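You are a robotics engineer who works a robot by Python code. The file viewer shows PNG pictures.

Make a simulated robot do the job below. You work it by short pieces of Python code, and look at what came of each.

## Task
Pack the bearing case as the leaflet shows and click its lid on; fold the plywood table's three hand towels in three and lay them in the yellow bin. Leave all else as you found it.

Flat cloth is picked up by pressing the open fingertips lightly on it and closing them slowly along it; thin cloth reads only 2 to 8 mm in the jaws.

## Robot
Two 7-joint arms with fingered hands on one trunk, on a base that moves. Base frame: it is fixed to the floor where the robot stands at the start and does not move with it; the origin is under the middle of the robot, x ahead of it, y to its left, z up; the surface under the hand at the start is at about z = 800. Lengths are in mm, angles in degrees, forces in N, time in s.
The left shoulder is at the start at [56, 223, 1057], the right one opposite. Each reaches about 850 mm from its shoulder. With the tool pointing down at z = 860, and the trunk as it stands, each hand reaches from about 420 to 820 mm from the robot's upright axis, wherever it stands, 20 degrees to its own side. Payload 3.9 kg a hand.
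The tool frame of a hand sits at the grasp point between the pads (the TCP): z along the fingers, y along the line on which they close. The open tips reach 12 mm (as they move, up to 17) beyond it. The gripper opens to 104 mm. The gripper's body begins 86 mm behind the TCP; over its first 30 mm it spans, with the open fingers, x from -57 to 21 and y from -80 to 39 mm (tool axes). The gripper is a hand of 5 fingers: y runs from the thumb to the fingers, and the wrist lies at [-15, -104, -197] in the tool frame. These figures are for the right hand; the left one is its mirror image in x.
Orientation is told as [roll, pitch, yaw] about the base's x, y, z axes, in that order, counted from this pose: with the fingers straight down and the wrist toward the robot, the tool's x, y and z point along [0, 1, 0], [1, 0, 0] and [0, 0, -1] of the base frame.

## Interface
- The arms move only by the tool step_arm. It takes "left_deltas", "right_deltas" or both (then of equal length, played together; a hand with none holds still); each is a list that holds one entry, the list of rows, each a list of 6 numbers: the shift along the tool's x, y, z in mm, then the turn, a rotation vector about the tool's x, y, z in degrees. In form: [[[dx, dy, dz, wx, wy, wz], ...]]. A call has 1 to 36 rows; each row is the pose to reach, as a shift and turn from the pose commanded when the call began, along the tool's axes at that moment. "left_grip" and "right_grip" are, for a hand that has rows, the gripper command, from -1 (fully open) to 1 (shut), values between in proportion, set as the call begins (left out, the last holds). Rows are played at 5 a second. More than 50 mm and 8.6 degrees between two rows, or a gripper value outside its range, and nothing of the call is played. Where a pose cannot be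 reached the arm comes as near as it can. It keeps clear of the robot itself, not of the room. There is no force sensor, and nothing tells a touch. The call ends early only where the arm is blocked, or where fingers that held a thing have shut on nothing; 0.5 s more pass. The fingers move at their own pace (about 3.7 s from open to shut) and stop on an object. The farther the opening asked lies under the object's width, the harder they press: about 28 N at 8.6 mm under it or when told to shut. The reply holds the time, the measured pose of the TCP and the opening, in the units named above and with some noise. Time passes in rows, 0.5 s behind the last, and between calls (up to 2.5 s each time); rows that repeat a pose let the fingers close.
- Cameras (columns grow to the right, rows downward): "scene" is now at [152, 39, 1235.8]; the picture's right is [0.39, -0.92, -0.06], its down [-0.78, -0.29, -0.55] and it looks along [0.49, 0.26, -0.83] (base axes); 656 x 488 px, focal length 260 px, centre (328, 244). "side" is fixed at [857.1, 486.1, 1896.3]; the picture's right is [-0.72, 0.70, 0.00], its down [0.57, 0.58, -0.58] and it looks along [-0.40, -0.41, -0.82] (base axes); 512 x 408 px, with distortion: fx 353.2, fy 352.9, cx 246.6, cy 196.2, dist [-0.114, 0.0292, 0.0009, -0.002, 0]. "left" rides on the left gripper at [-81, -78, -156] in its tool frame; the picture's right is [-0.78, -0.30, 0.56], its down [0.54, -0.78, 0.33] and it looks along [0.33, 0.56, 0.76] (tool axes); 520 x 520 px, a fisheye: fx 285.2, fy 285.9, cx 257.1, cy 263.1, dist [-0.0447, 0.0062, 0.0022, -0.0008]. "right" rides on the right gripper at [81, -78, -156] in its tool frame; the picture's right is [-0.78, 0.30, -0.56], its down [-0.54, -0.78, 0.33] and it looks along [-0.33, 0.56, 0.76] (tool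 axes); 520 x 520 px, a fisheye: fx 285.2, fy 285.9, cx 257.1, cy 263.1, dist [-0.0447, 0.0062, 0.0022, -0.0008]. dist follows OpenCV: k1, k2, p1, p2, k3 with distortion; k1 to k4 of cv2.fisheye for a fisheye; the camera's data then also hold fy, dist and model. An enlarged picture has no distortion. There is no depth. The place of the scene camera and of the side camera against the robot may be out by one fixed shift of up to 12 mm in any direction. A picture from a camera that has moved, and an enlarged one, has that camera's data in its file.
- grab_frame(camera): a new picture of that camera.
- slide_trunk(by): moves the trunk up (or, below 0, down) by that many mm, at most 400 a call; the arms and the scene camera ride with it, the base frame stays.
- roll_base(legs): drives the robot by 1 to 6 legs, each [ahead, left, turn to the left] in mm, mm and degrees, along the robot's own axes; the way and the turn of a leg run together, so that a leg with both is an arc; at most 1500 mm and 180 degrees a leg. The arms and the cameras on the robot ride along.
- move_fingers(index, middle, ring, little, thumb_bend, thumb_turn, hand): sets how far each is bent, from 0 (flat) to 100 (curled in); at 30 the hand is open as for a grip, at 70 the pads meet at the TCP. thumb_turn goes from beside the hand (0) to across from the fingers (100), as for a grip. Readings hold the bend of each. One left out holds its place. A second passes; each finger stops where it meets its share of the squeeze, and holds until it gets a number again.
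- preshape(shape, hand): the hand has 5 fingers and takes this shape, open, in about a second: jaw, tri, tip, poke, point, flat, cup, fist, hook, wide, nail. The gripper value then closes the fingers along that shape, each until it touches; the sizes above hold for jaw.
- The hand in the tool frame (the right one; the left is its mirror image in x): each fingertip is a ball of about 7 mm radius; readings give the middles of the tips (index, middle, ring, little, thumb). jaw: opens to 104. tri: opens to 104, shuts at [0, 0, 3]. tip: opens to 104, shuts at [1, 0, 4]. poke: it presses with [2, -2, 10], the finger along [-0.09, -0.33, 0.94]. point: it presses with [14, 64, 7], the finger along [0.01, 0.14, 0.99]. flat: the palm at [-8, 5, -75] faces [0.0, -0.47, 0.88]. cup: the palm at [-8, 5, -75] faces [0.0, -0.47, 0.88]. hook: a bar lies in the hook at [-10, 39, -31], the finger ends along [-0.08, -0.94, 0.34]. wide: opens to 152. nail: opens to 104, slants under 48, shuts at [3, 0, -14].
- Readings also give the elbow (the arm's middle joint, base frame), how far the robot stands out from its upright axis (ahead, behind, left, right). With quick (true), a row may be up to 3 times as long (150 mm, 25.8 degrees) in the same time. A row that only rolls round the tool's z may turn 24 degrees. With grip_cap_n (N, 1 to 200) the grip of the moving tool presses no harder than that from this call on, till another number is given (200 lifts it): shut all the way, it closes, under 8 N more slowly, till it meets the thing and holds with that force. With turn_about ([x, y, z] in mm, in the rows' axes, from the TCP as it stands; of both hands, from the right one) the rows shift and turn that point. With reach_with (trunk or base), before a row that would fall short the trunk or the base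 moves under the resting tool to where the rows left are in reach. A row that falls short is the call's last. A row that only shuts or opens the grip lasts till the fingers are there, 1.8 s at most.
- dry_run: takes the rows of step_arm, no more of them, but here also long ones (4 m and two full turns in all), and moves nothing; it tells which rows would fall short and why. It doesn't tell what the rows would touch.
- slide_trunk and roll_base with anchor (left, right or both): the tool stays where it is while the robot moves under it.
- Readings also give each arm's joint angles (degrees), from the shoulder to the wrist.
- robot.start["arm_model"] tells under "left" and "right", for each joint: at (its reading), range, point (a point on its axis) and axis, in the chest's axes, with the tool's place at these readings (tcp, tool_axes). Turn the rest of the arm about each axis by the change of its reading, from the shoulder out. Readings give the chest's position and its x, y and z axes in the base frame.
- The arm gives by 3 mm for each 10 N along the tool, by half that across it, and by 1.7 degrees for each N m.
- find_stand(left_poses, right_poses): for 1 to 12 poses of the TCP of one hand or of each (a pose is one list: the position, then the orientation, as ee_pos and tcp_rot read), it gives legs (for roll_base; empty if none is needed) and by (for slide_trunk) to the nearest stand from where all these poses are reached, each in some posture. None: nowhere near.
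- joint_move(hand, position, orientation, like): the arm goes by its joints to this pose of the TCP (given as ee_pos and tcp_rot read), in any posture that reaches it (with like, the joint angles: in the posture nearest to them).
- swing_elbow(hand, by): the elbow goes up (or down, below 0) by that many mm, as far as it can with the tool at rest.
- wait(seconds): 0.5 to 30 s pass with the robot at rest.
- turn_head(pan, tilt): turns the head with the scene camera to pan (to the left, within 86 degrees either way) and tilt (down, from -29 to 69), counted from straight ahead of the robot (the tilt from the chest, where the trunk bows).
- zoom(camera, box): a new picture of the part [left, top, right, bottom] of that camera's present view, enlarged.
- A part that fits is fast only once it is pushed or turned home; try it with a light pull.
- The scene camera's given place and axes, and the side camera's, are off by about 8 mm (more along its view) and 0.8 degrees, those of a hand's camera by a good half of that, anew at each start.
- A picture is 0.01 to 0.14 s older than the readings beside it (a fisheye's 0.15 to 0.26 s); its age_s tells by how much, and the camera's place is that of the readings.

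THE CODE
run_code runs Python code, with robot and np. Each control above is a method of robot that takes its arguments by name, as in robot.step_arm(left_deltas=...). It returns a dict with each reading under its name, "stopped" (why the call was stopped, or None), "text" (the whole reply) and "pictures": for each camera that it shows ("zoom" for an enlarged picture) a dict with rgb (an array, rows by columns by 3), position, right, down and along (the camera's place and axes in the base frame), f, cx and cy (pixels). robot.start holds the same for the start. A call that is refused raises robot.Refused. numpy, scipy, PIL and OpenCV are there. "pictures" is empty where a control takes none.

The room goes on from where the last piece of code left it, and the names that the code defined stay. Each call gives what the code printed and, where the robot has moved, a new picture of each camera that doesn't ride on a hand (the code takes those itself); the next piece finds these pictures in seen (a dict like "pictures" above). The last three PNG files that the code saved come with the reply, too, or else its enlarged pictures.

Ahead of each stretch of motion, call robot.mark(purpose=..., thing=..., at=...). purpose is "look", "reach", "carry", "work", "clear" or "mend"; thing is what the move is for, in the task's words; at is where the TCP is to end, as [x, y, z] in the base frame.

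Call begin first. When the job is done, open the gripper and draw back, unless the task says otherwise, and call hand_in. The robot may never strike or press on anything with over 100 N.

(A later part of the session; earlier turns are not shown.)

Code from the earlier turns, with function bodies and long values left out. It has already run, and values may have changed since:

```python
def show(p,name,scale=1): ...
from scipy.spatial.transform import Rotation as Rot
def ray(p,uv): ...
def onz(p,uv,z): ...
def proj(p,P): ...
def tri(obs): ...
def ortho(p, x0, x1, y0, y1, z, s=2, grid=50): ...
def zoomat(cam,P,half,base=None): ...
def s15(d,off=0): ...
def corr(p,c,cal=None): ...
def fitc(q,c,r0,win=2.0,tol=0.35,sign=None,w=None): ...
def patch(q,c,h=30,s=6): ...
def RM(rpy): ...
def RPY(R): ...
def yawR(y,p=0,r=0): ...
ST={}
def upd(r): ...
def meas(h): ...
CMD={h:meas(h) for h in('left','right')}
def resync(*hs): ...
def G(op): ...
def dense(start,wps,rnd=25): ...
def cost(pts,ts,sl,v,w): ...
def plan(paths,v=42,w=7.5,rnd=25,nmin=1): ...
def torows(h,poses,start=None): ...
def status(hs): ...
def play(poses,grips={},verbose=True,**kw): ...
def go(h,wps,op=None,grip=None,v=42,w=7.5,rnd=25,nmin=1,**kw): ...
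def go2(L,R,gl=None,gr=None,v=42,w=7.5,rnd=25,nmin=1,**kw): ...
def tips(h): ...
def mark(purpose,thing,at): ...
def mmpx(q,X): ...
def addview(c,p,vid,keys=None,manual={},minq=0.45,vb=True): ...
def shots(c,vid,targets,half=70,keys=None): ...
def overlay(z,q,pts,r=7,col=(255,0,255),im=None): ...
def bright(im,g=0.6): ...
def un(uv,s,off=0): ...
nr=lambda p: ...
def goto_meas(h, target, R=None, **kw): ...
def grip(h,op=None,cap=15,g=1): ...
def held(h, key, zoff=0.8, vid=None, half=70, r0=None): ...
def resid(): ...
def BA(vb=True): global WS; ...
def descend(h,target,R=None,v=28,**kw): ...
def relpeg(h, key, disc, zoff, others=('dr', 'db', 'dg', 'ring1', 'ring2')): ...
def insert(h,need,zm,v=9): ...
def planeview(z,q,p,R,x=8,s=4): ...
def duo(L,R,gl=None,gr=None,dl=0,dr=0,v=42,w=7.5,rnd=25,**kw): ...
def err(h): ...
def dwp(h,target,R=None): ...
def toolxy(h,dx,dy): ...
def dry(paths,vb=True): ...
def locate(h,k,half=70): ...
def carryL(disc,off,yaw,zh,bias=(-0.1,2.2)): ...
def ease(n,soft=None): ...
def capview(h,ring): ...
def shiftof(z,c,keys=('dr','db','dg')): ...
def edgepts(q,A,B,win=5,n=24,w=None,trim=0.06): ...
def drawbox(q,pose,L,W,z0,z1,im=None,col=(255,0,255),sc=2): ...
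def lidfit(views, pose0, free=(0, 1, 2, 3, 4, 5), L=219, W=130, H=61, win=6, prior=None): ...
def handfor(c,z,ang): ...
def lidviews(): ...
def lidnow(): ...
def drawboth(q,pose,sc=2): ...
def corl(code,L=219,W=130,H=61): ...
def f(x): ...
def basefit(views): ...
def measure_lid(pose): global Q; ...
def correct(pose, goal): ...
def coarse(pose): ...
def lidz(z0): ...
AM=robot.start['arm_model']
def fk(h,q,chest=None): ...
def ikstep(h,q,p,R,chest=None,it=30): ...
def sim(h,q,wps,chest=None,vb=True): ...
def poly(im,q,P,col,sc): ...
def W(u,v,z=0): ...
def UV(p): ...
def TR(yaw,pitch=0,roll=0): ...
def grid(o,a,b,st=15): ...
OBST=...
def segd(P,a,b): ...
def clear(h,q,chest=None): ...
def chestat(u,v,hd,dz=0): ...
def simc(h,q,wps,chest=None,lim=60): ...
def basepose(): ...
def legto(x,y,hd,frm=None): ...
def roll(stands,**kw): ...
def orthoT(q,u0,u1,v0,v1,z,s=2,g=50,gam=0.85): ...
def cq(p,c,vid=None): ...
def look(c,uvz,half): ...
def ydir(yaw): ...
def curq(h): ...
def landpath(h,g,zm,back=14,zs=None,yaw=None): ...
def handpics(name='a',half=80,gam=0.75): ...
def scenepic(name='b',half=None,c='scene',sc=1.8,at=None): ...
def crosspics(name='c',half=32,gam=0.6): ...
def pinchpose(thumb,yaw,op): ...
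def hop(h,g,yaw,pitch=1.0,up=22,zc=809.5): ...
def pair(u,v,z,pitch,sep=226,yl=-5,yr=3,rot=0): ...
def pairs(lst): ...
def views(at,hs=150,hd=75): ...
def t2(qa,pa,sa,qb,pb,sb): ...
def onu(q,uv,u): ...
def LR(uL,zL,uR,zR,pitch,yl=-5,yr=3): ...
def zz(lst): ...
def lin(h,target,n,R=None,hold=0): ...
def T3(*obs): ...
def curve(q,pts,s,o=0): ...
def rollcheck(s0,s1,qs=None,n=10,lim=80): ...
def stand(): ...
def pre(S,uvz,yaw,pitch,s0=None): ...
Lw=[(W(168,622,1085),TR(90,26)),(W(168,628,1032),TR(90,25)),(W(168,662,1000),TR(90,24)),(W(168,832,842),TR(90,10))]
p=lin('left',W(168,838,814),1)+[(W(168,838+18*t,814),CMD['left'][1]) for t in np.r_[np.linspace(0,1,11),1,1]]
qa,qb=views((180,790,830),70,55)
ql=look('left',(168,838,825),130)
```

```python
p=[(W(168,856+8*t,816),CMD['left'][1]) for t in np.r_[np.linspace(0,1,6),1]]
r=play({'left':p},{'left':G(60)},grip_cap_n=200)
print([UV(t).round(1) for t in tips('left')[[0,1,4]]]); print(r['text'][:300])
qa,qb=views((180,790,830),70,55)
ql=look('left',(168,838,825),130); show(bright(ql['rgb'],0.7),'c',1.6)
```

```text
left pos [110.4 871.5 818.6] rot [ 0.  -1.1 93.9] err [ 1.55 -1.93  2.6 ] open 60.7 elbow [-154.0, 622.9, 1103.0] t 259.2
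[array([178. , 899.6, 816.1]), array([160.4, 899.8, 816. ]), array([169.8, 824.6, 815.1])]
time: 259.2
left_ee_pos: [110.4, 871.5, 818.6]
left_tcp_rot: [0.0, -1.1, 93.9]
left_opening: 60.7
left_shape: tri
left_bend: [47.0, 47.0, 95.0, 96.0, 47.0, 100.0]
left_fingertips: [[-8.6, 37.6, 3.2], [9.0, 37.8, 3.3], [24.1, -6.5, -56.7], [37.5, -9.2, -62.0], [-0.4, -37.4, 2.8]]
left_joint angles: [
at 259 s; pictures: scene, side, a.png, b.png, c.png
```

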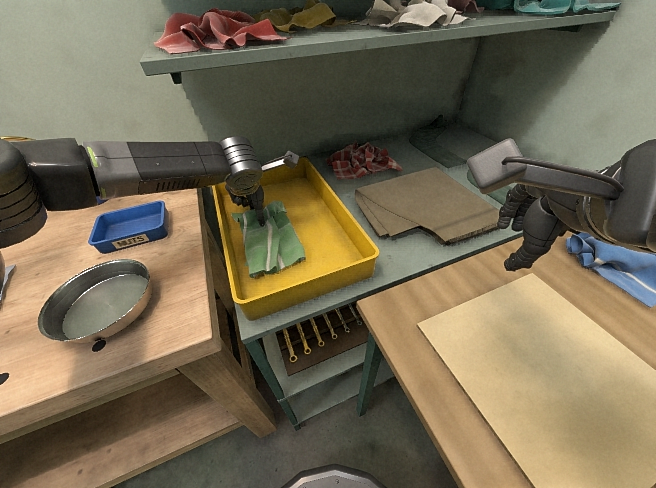

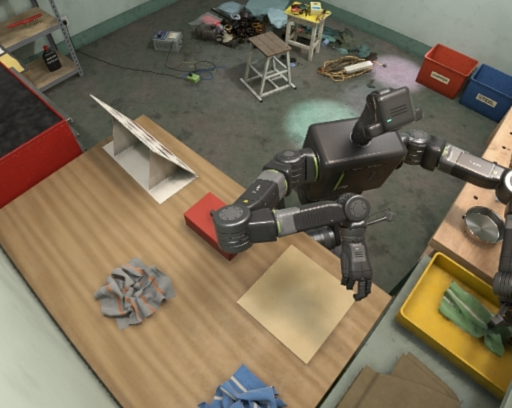

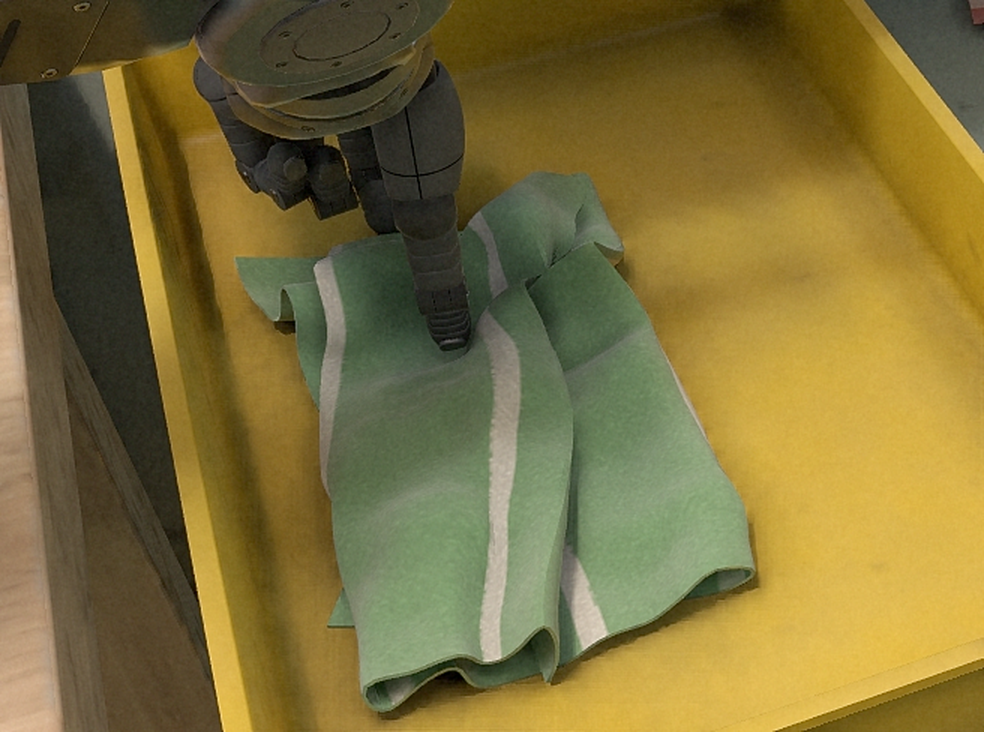

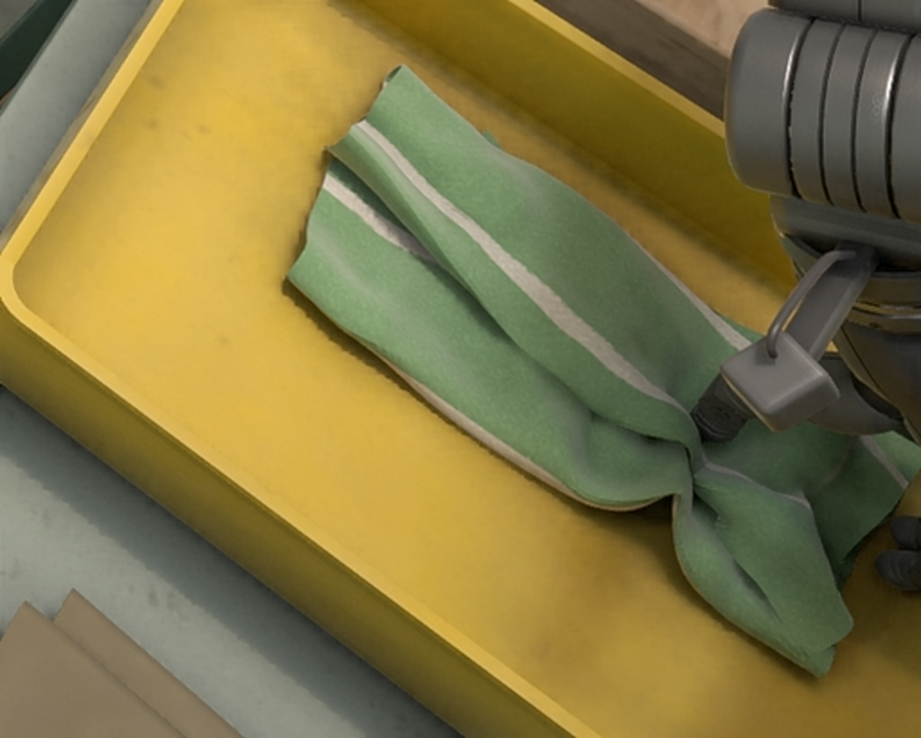

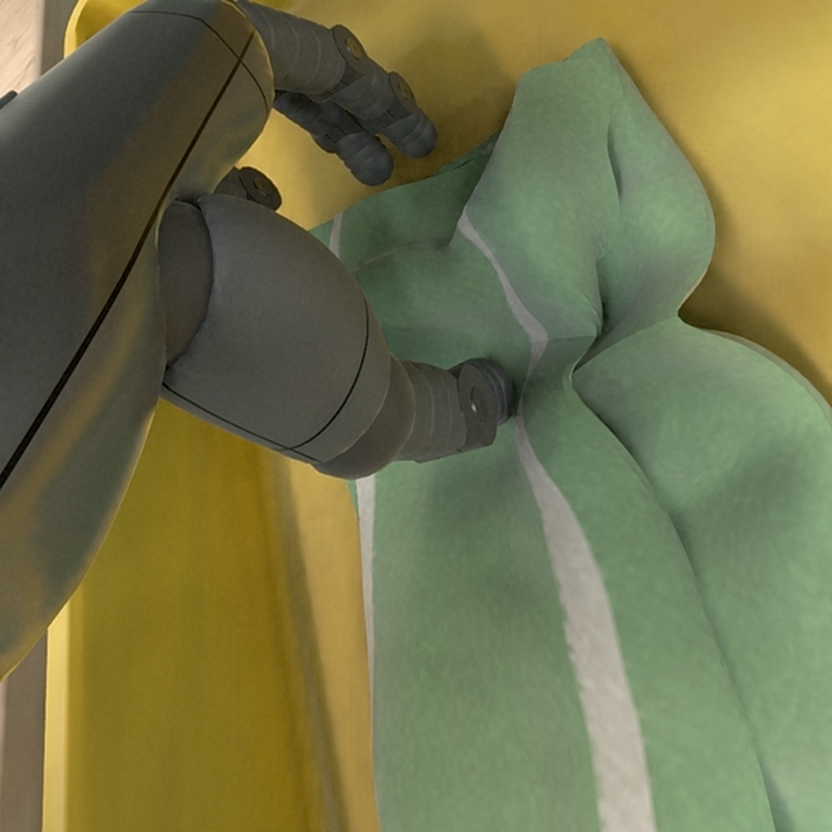

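```python
show(np.hstack([orthoT(qa,70,280,610,930,812,2.4,20),orthoT(qb,70,280,610,930,812,2.4,20)]),'a',1)
show(orthoT(ql,70,280,700,930,812,3.2,20),'b',1)
qr=look('right',(190,790,820),70); show(bright(qr['rgb'],0.7),'c',1.6)
```

```text
at 259 s; pictures: a.png, b.png, c.png
```

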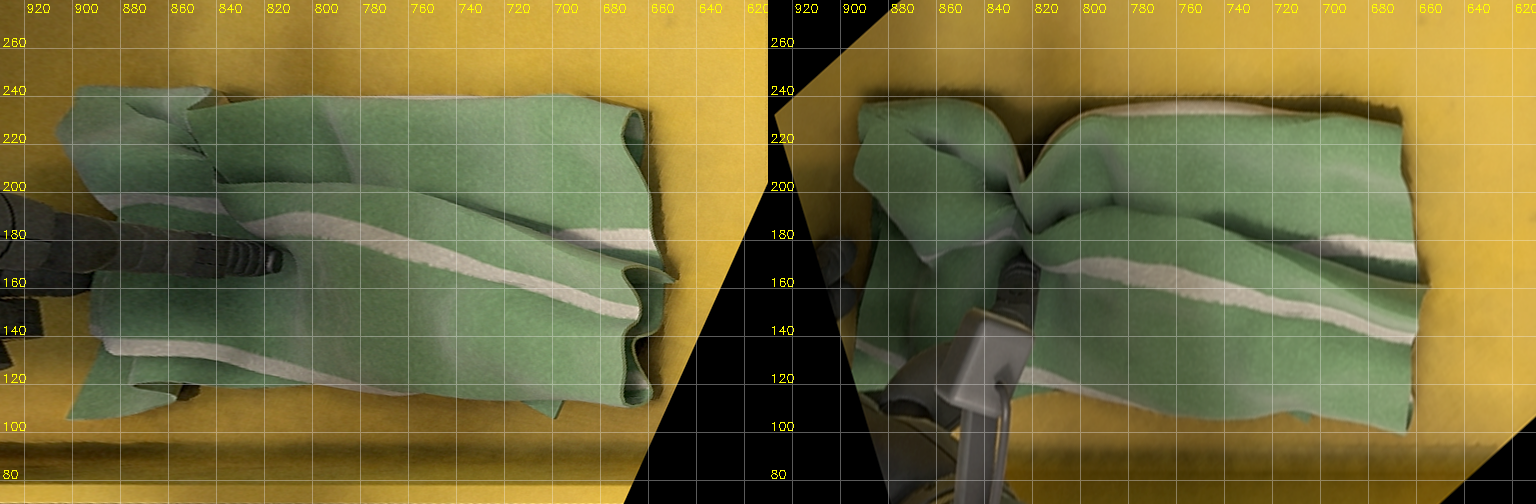

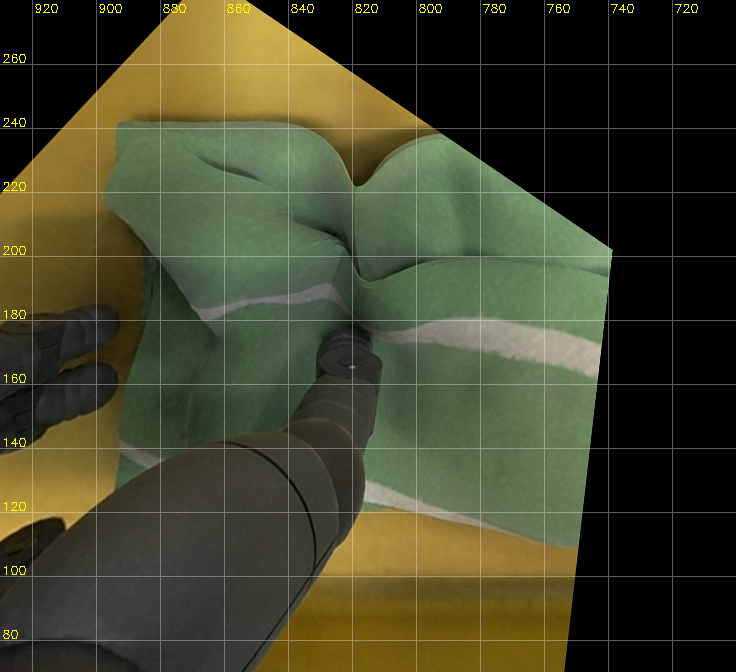

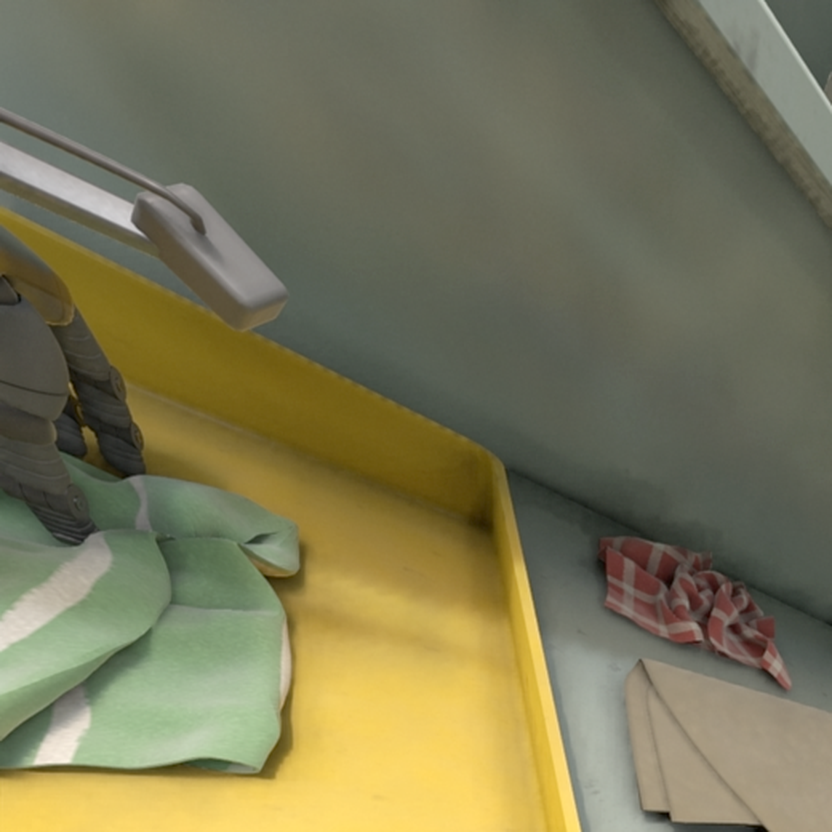

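```python
sf=cq(robot.grab_frame(camera='scene')['pictures']['scene'],'scene')
for nm,p,zs in [('shelf corner low',(147,76),(1155,)),('shelf corner top',(142,62),(1175,)),('jar base',(158,187),(880,)),('oil base',(95,203),(880,)),('tray nr',(168,238),(880,)),('tray nl',(100,254),(880,)),('bench corner',(222,345),(880,)),('bench far',(194,163),(880,)),('pan',(97,312),(885,))]:
    print(nm,[UV(onz(sf,np.array(p,float),z)).round() for z in zs])
a=zoomat('scene',W(-100,900,950),120); show(bright(a['rgb'],0.8),'a',1.5)
b=zoomat('scene',W(100,800,1165),80); show(bright(b['rgb'],0.8),'b',1.3); sh=cq(b,'scene')
print(UV(OBST['shelf']).min(0) if False else np.array([UV(p) for p in OBST['shelf']]).min(0))
```

```text
shelf corner low [array([  72.,  776., 1155.])]
shelf corner top [array([  78.,  748., 1175.])]
jar base [array([-48., 998., 880.])]
oil base [array([-188.,  988.,  880.])]
tray nr [array([-20., 774., 880.])]
tray nl [array([-143.,  782.,  880.])]
bench corner [array([ 56., 497., 880.])]
bench far [array([  45., 1094.,  880.])]
pan [array([-119.,  629.,  885.])]
[ -50.  778. 1155.]
at 259 s; pictures: a.png, b.png
```

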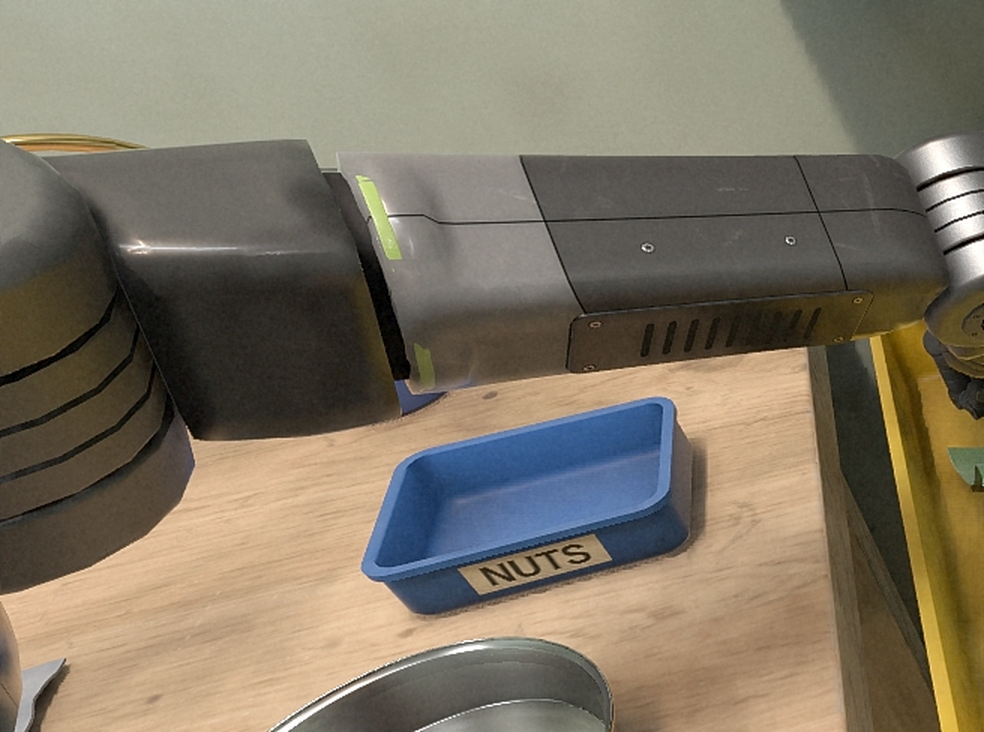

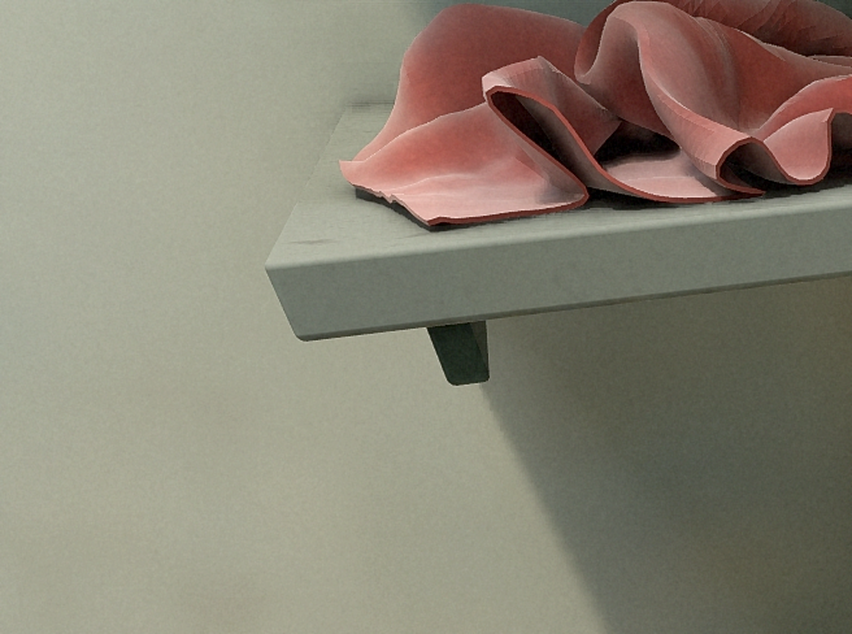

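```python
def boxpts(u0,u1,v0,v1,zs,st=18):
    return np.array([W(u,v,z) for z in zs for u in np.linspace(u0,u1,max(2,int((u1-u0)/st)+1)) for v in np.linspace(v0,v1,max(2,int((v1-v0)/st)+1))])
OBST['shelf']=np.r_[boxpts(68,1060,776,1000,[1155],20),boxpts(68,1060,776,790,[1178,1210],20),boxpts(100,130,820,1000,[1130],15)]
OBST['items']=np.r_[boxpts(-90,-5,955,1040,[930,995]),boxpts(-330,-120,940,1040,[960,1060]),boxpts(-150,-15,770,865,[930]),boxpts(-215,-25,540,720,[940],25)]
OBST['bench2']=boxpts(-600,56,500,1090,[880],28)
def simq(h,q,wps,chest,step=3):
    P,R,_,_=fk(h,q,chest); R=Rot.from_matrix(R).as_matrix(); worst={}; em=0; qm=999; lo,hi=np.array(AM[h]['range']).T; qs=[]
    for w_ in wps:
        pts,ts,sl=dense((P,R),[w_],0); n=len(pts)
        idx=sorted(set(list(range(step,n,step))+[n-1]))
        for i in idx:
            q,ep,er,jp=ikstep(h,q,pts[i],sl(ts[i]).as_matrix(),chest,14); em=max(em,ep,er*3); qm=min(qm,np.min(np.minimum(q-lo,hi-q)))
        for o,c in clear(h,q,chest).items(): worst[o]=min(worst.get(o,(9999,'')),c)
        P,R=pts[-1],sl(ts[-1]).as_matrix(); qs.append(q)
    return qs,em,qm,worst
q0={'left':np.array([100,50,-80,110,60,-70,50.]),'right':np.array([110,30,-88,110,-120,85,-95.])}
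import time; t0=time.time()
def binposes(vc=750,rot=0,sep=208,uc=222):
    c,s=np.cos(np.radians(rot)),np.sin(np.radians(rot)); f=lambda du,z,p:(uc+c*du,vc+s*du,z,p,sep,-6,4,rot)
    return pairs([f(-55,1015,35),f(-62,935,25),f(62,822,5)])
res=[]
for rot in(0,18):
  L,R=binposes(rot=rot)
  for hd in(30,42,55):
    for u in(-240,-140,-40):
      for v in(160,235):
        ch=chestat(u,v,hd); a=simq('left',q0['left'],L,ch,4); b=simq('right',q0['right'],R,ch,4)
        cl=min(list(a[3].items())+list(b[3].items()),key=lambda x:x[1][0])
        print(rot,hd,u,v,'err %.0f %.0f'%(a[1],b[1]),'lim %.0f %.0f'%(a[2],b[2]),cl)
print(time.time()-t0)
```

```text
0 30 -240 160 err 37 84 lim 9 3 ('bin', (-12, 'palm'))
0 30 -240 235 err 1 16 lim 7 3 ('shelf', (3, 'palm'))
0 30 -140 160 err 0 137 lim 25 2 ('bin', (-3, 'thumb'))
0 30 -140 235 err 0 47 lim 32 1 ('shelf', (3, 'palm'))
0 30 -40 160 err 0 135 lim 18 3 ('shelf', (3, 'palm'))
0 30 -40 235 err 0 88 lim 22 1 ('bin', (-4, 'fing'))
0 42 -240 160 err 89 14 lim 6 1 ('shelf', (3, 'palm'))
0 42 -240 235 err 40 0 lim 6 1 ('shelf', (3, 'palm'))
0 42 -140 160 err 23 56 lim 17 1 ('shelf', (3, 'palm'))
0 42 -140 235 err 0 13 lim 36 1 ('shelf', (3, 'palm'))
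0 42 -40 160 err 0 79 lim 30 2 ('bin', (-6, 'fing'))
0 42 -40 235 err 0 55 lim 30 2 ('shelf', (3, 'palm'))
0 55 -240 160 err 109 0 lim 20 1 ('shelf', (7, 'palm'))
0 55 -240 235 err 71 0 lim 18 1 ('shelf', (3, 'palm'))
0 55 -140 160 err 81 0 lim 7 2 ('shelf', (3, 'palm'))
0 55 -140 235 err 31 0 lim 7 1 ('shelf', (3, 'palm'))
0 55 -40 160 err 15 43 lim 11 1 ('shelf', (3, 'palm'))
0 55 -40 235 err 0 27 lim 36 1 ('items', (1, 'elbow'))
18 30 -240 160 err 104 61 lim 35 1 ('items', (1, 'elbow'))
18 30 -240 235 err 0 0 lim 33 7 ('bin', (-12, 'fing'))
18 30 -140 160 err 0 73 lim 32 1 ('bin', (-12, 'fing'))
18 30 -140 235 err 0 0 lim 27 6 ('bin', (-12, 'fing'))
18 30 -40 160 err 0 143 lim 26 2 ('shelf', (5, 'palm'))
18 30 -40 235 err 0 39 lim 20 1 ('bin', (-12, 'fing'))
18 42 -240 160 err 39 2 lim 10 4 ('bin', (-12, 'fing'))
18 42 -240 235 err 2 0 lim 8 11 ('bin', (-12, 'fing'))
18 42 -140 160 err 0 0 lim 26 8 ('bin', (-12, 'fing'))
18 42 -140 235 err 0 0 lim 33 1 ('bin', (-12, 'fing'))
18 42 -40 160 err 0 33 lim 32 2 ('bin', (-12, 'fing'))
18 42 -40 235 err 0 0 lim 27 2 ('bin', (-12, 'fing'))
18 55 -240 160 err 87 0 lim 11 10 ('bin', (-12, 'fing'))
18 55 -240 235 err 40 0 lim 16 3 ('bin', (-12, 'fing'))
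18 55 -140 160 err 29 0 lim 8 2 ('bin', (-12, 'fing'))
18 55 -140 235 err 0 0 lim 32 2 ('bin', (-12, 'fing'))
18 55 -40 160 err 0 0 lim 33 2 ('bin', (-12, 'fing'))
18 55 -40 235 err 0 0 lim 33 1 ('bin', (-12, 'fing'))
2.002786159515381
at 259 s; pictures: none, as the robot has not moved
```

```python
T3((qa,(552,628),1.5,0),(qb,(345,137),1.8,0)); T3((qa,(553,684),1.5,0),(qb,(329,148),1.8,0)); T3((qa,(491,659),1.5,0),(qb,(360,123),1.8,0))
Lw=[(W(168,862,862),TR(88,1)),(W(167,760,880),TR(55,1)),(W(166,676,856),TR(18,1))]
q=simc('left',curq('left'),Lw+[(W(166,676,820),TR(18,1)),(W(175,650,1000),TR(35,8)),(W(220,560,1200),TR(50,30))],lim=70)
print('every row' in dry({'left':Lw},vb=False))
mark('mend','green hand towel',W(166,676,856))
r=go('left',Lw,op=24,v=38,w=8)
qa,qb=views((170,700,825),50,40)
ql=look('left',(166,676,822),110); show(bright(ql['rgb'],0.7),'c',1.6)
```

```text
[167.  652.8 833.2] [2.5, 2.5]
[162.2 653.4 809.9] [3.9, 3.9]
[148.2 657.9 822. ] [1.9, 1.9]
l [168. 862. 862.] err 0/0 0 elb [-119.  629. 1120.] q [ 116   42 -117   81   67  -65   79] {'shelf': (37, 'wrist'), 'bin': (33, 'palm'), 'bench2': (60, 'palm')}
l [167. 760. 880.] err 0/0 0 elb [-198.  611. 1124.] q [ 122   56 -116  105   68  -56   58] {'shelf': (39, 'wrist'), 'bin': (53, 'palm')}
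l [166. 676. 856.] err 0/0 0 elb [-234.  599. 1106.] q [ 120   63 -116  114   86  -42   16] {'shelf': (67, 'wrist'), 'bin': (40, 'thumb'), 'bench2': (67, 'cuff')}
l [166. 676. 820.] err 0/0 0 elb [-229.  603. 1095.] q [ 116   63 -118  113   81  -38   18] {'bin': (24, 'cuff'), 'bench2': (37, 'cuff'), 'items': (49, 'fore')}
l [ 175.  650. 1000.] err 0/0 0 elb [-243.  583. 1151.] q [ 136   63 -108  122   82  -60   45] {'bin': (36, 'thumb'), 'bench2': (50, 'cuff'), 'items': (62, 'wrist')}
l [ 220.  560. 1200.] err 0/0 0 elb [-188.  540. 1266.] q [157  44 -96 123  79 -79  78] {}
True
left pos [120.7 683.2 857.5] rot [ 0.2 -1.4 21.7] err [ 1.06 -2.53  1.5 ] open 23.7 elbow [-276.0, 581.0, 1107.0] t 262.8
at 263 s; pictures: scene, side, a.png, b.png, c.png
```

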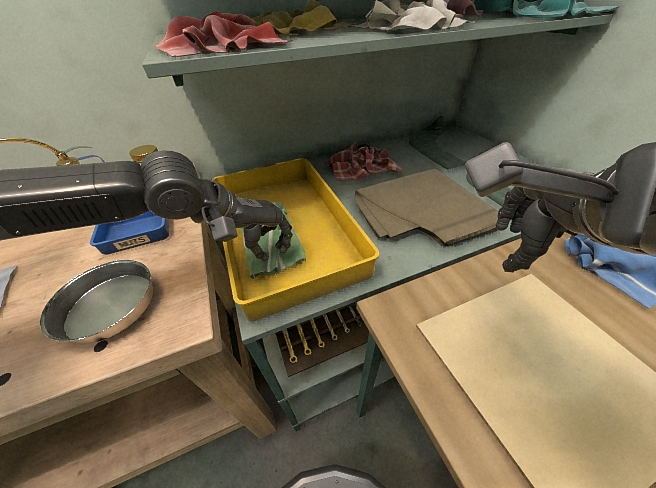

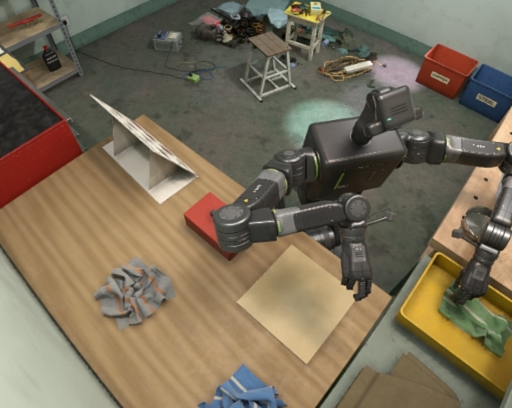

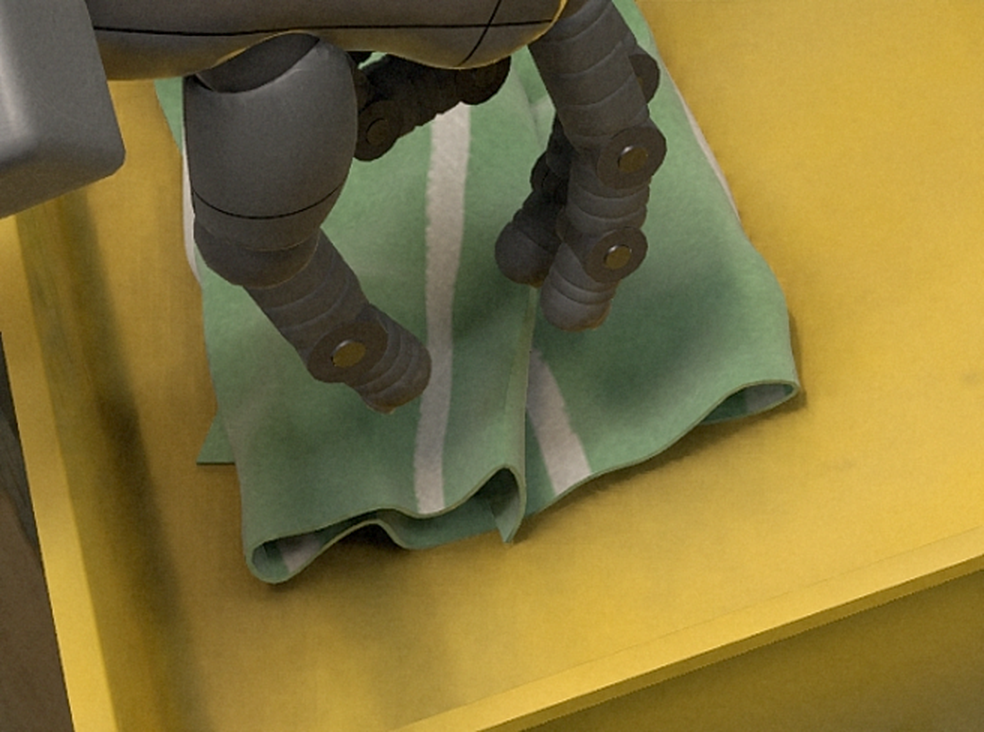

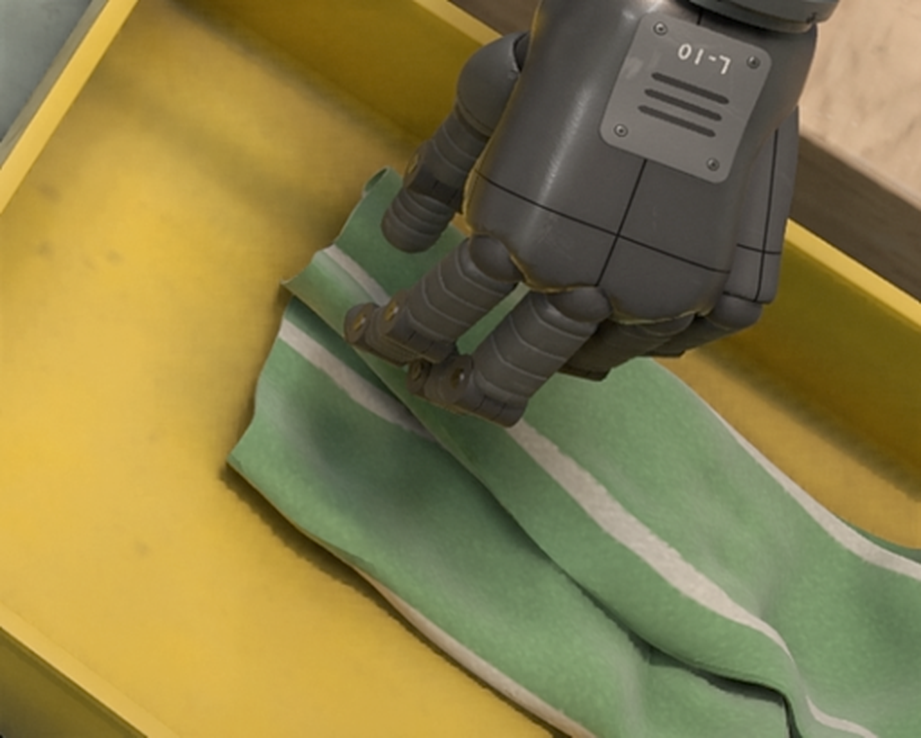

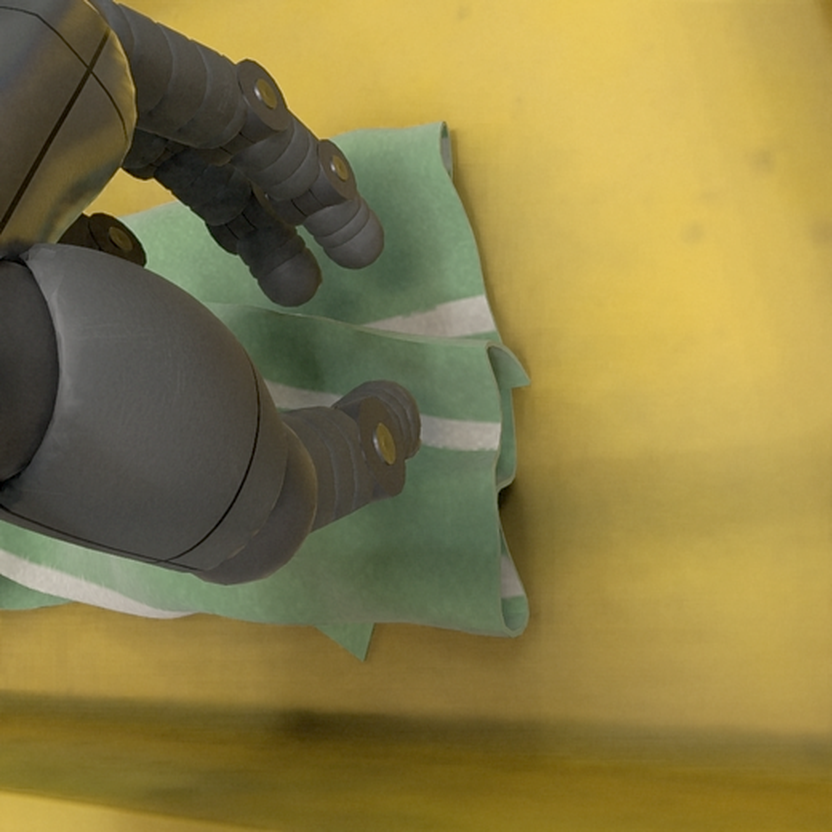

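```python
r=go('left',[(W(165,675,819),TR(12,1))],v=14,rnd=0)
r=grip('left',cap=20)
r=go('left',[(W(168,675,885),TR(15,3))],v=20,rnd=0)
print(ST['left_fingertips'])
qa,qb=views((170,740,835),70,55)
```

```text
left pos [120.5 682.6 821.5] rot [ 0.1 -1.2 15.8] err [ 1.79 -2.06  2.5 ] open 23.7 elbow [-270.0, 586.0, 1097.0] t 264.1
left pos [120.2 682.5 821.5] rot [ 0.  -1.2 15.8] err [ 1.49 -2.16  2.5 ] open 0.0 elbow [-270.0, 586.0, 1097.0] t 266.5
[[-11.0, 2.7, 5.0], [6.6, 5.7, 5.0], [23.8, -7.0, -61.7], [35.2, -7.4, -66.6], [-0.2, -6.9, 3.3]]
left pos [123.3 682.7 886.7] rot [ 0.4 -3.2 18.7] err [ 1.6  -2.16  1.7 ] open 0.0 elbow [-281.0, 577.0, 1111.0] t 268.2
[[-10.2, 1.0, 2.8], [11.1, 6.0, 4.5], [26.3, -3.7, -66.2], [36.9, -5.2, -70.7], [2.2, -5.0, 4.6]]
at 268 s; pictures: scene, side, a.png, b.png
```

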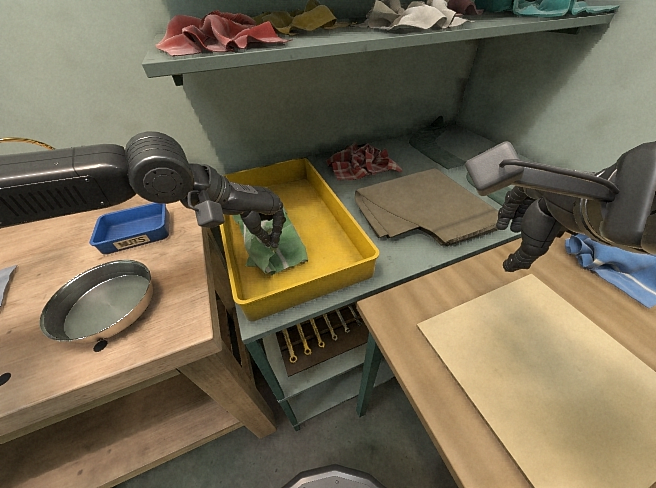

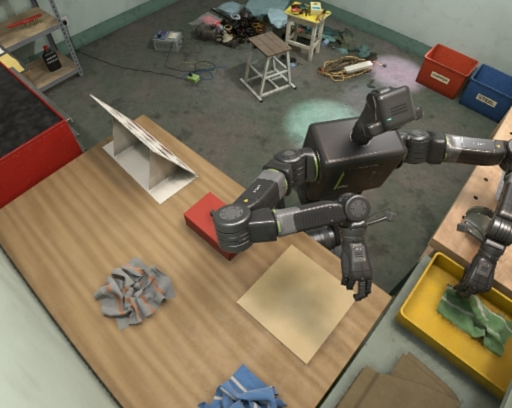

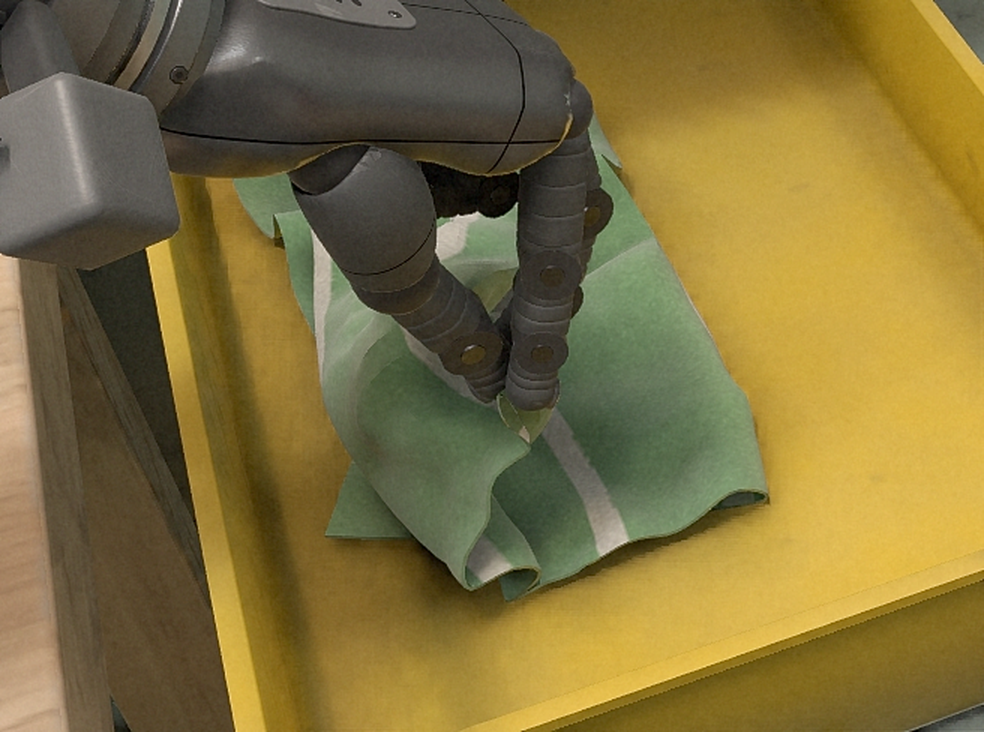

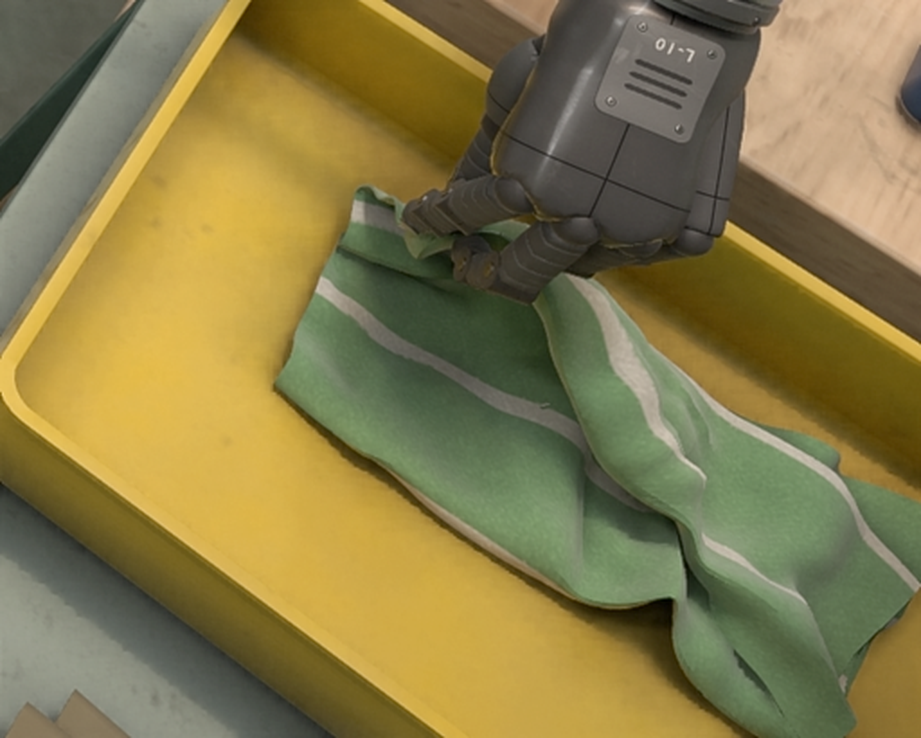

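```python
Lw=[(W(190,670,1020),TR(30,10)),(W(205,640,1200),TR(48,35)),(W(214,632,1345),TR(55,55))]
q=simc('left',curq('left'),Lw,lim=90)
S0=(56,156,0)
rollcheck(stand(),S0,{'left':q,'right':curq('right')})
ok='every row' in dry({'left':Lw},vb=False); print(ok)
if ok:
    mark('mend','green hand towel',W(556,316,1345))
    r=go('left',Lw,v=42,w=8,rnd=50)
    qa,qb=views((214,632,1050),200,110)
```

```text
l [ 190.  670. 1020.] err 0/0 0 elb [-235.  585. 1157.] q [ 136   61 -107  115   87  -55   35] {'shelf': (70, 'palm'), 'bin': (57, 'thumb'), 'bench2': (85, 'thumb')}
l [ 205.  640. 1200.] err 0/0 0 elb [-226.  559. 1220.] q [152  54 -99 121  69 -69  68] {'shelf': (68, 'palm')}
l [ 214.  632. 1345.] err 0/0 0 elb [-200.  534. 1268.] q [159  45 -96 112  57 -73  73] {}
left [ 554.  314. 1345.] {}
right [ 505.    8. 1002.] {'leaflet': (54, 'elbow')}
True
left pos [ 170.8  641.3 1346.4] rot [  0.  -55.   58.9] err [ 0.28 -3.79  1.4 ] open 0.0 elbow [-222.0, 540.0, 1253.0] t 271.5
at 272 s; pictures: scene, side, a.png, b.png
```

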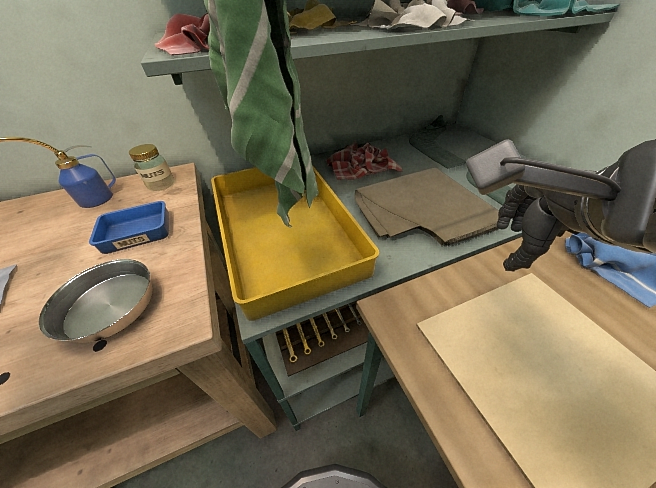

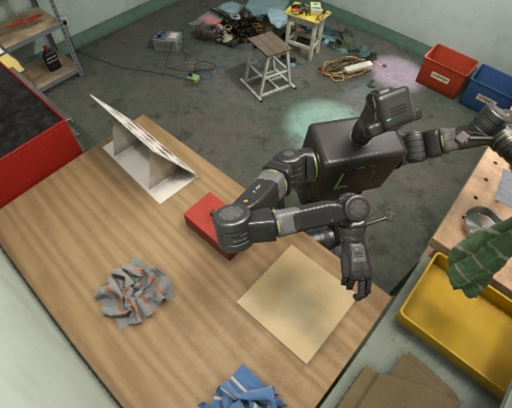

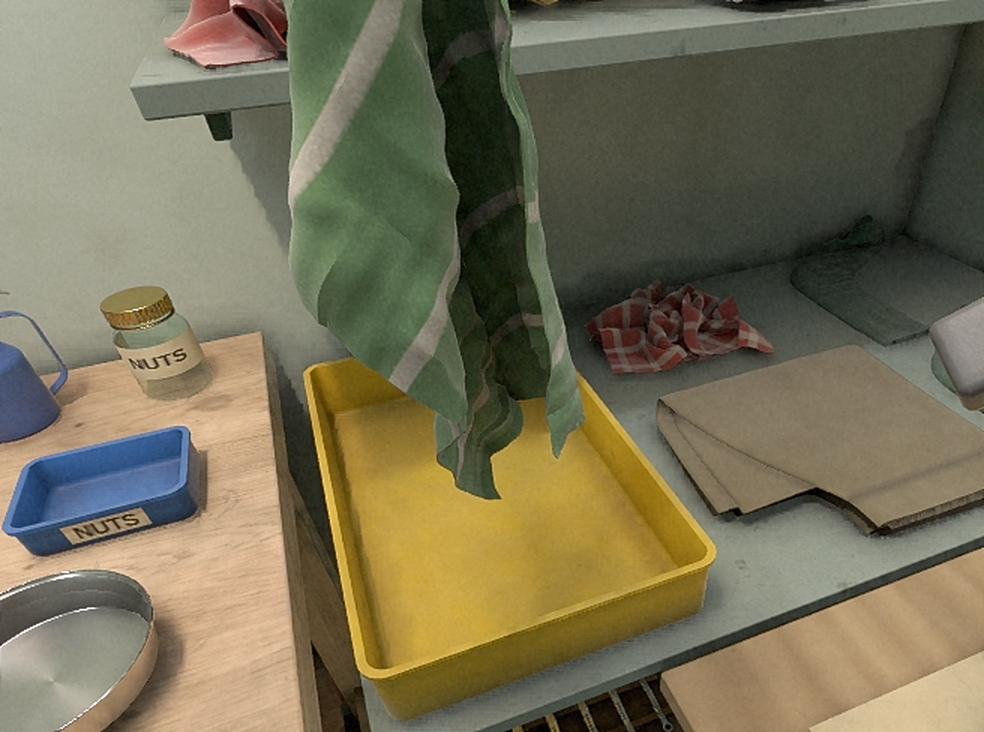

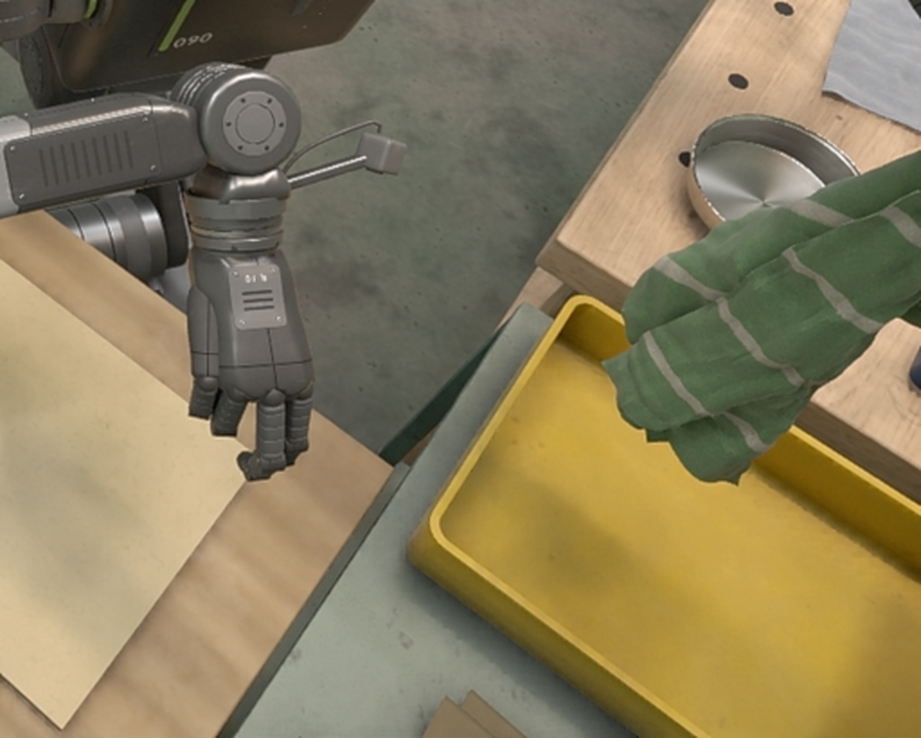

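```python
r=roll([(30,160,0)])
P=UV(meas('left')[0]); print(P.round(),stand())
qa,qb=views((P[0],P[1],1080),170,100)
ql=robot.grab_frame(camera='left')['pictures']['left']; qr=robot.grab_frame(camera='right')['pictures']['right']
show(np.hstack([bright(ql['rgb'],0.75),bright(qr['rgb'],0.75)]),'c',1.5)
```

```text
legs [[-12.0, 39.8, -55.0]] -> [ 14.6 162.2   3.3] uv [ 25.6  160.83   0.  ] stopped None
left pos [ 503.1  348.6 1346.7] rot [  0.  -55.    3.4] err [-2.97 -2.38  1.4 ] open 0.0 elbow [197.0, 615.0, 1253.0] t 277.5
right pos [ 474.3   43.9 1001. ] rot [  0.2 -12.   -4.6] err [-0.84 -1.21  1.8 ] open 45.9 elbow [324.0, -262.0, 1147.0] t 277.5
[ 526.  314. 1347.] (np.float64(25.59827061690309), np.float64(160.83136678342254), np.float64(-0.6000000000000001))
at 279 s; pictures: scene, side, a.png, b.png, c.png
```

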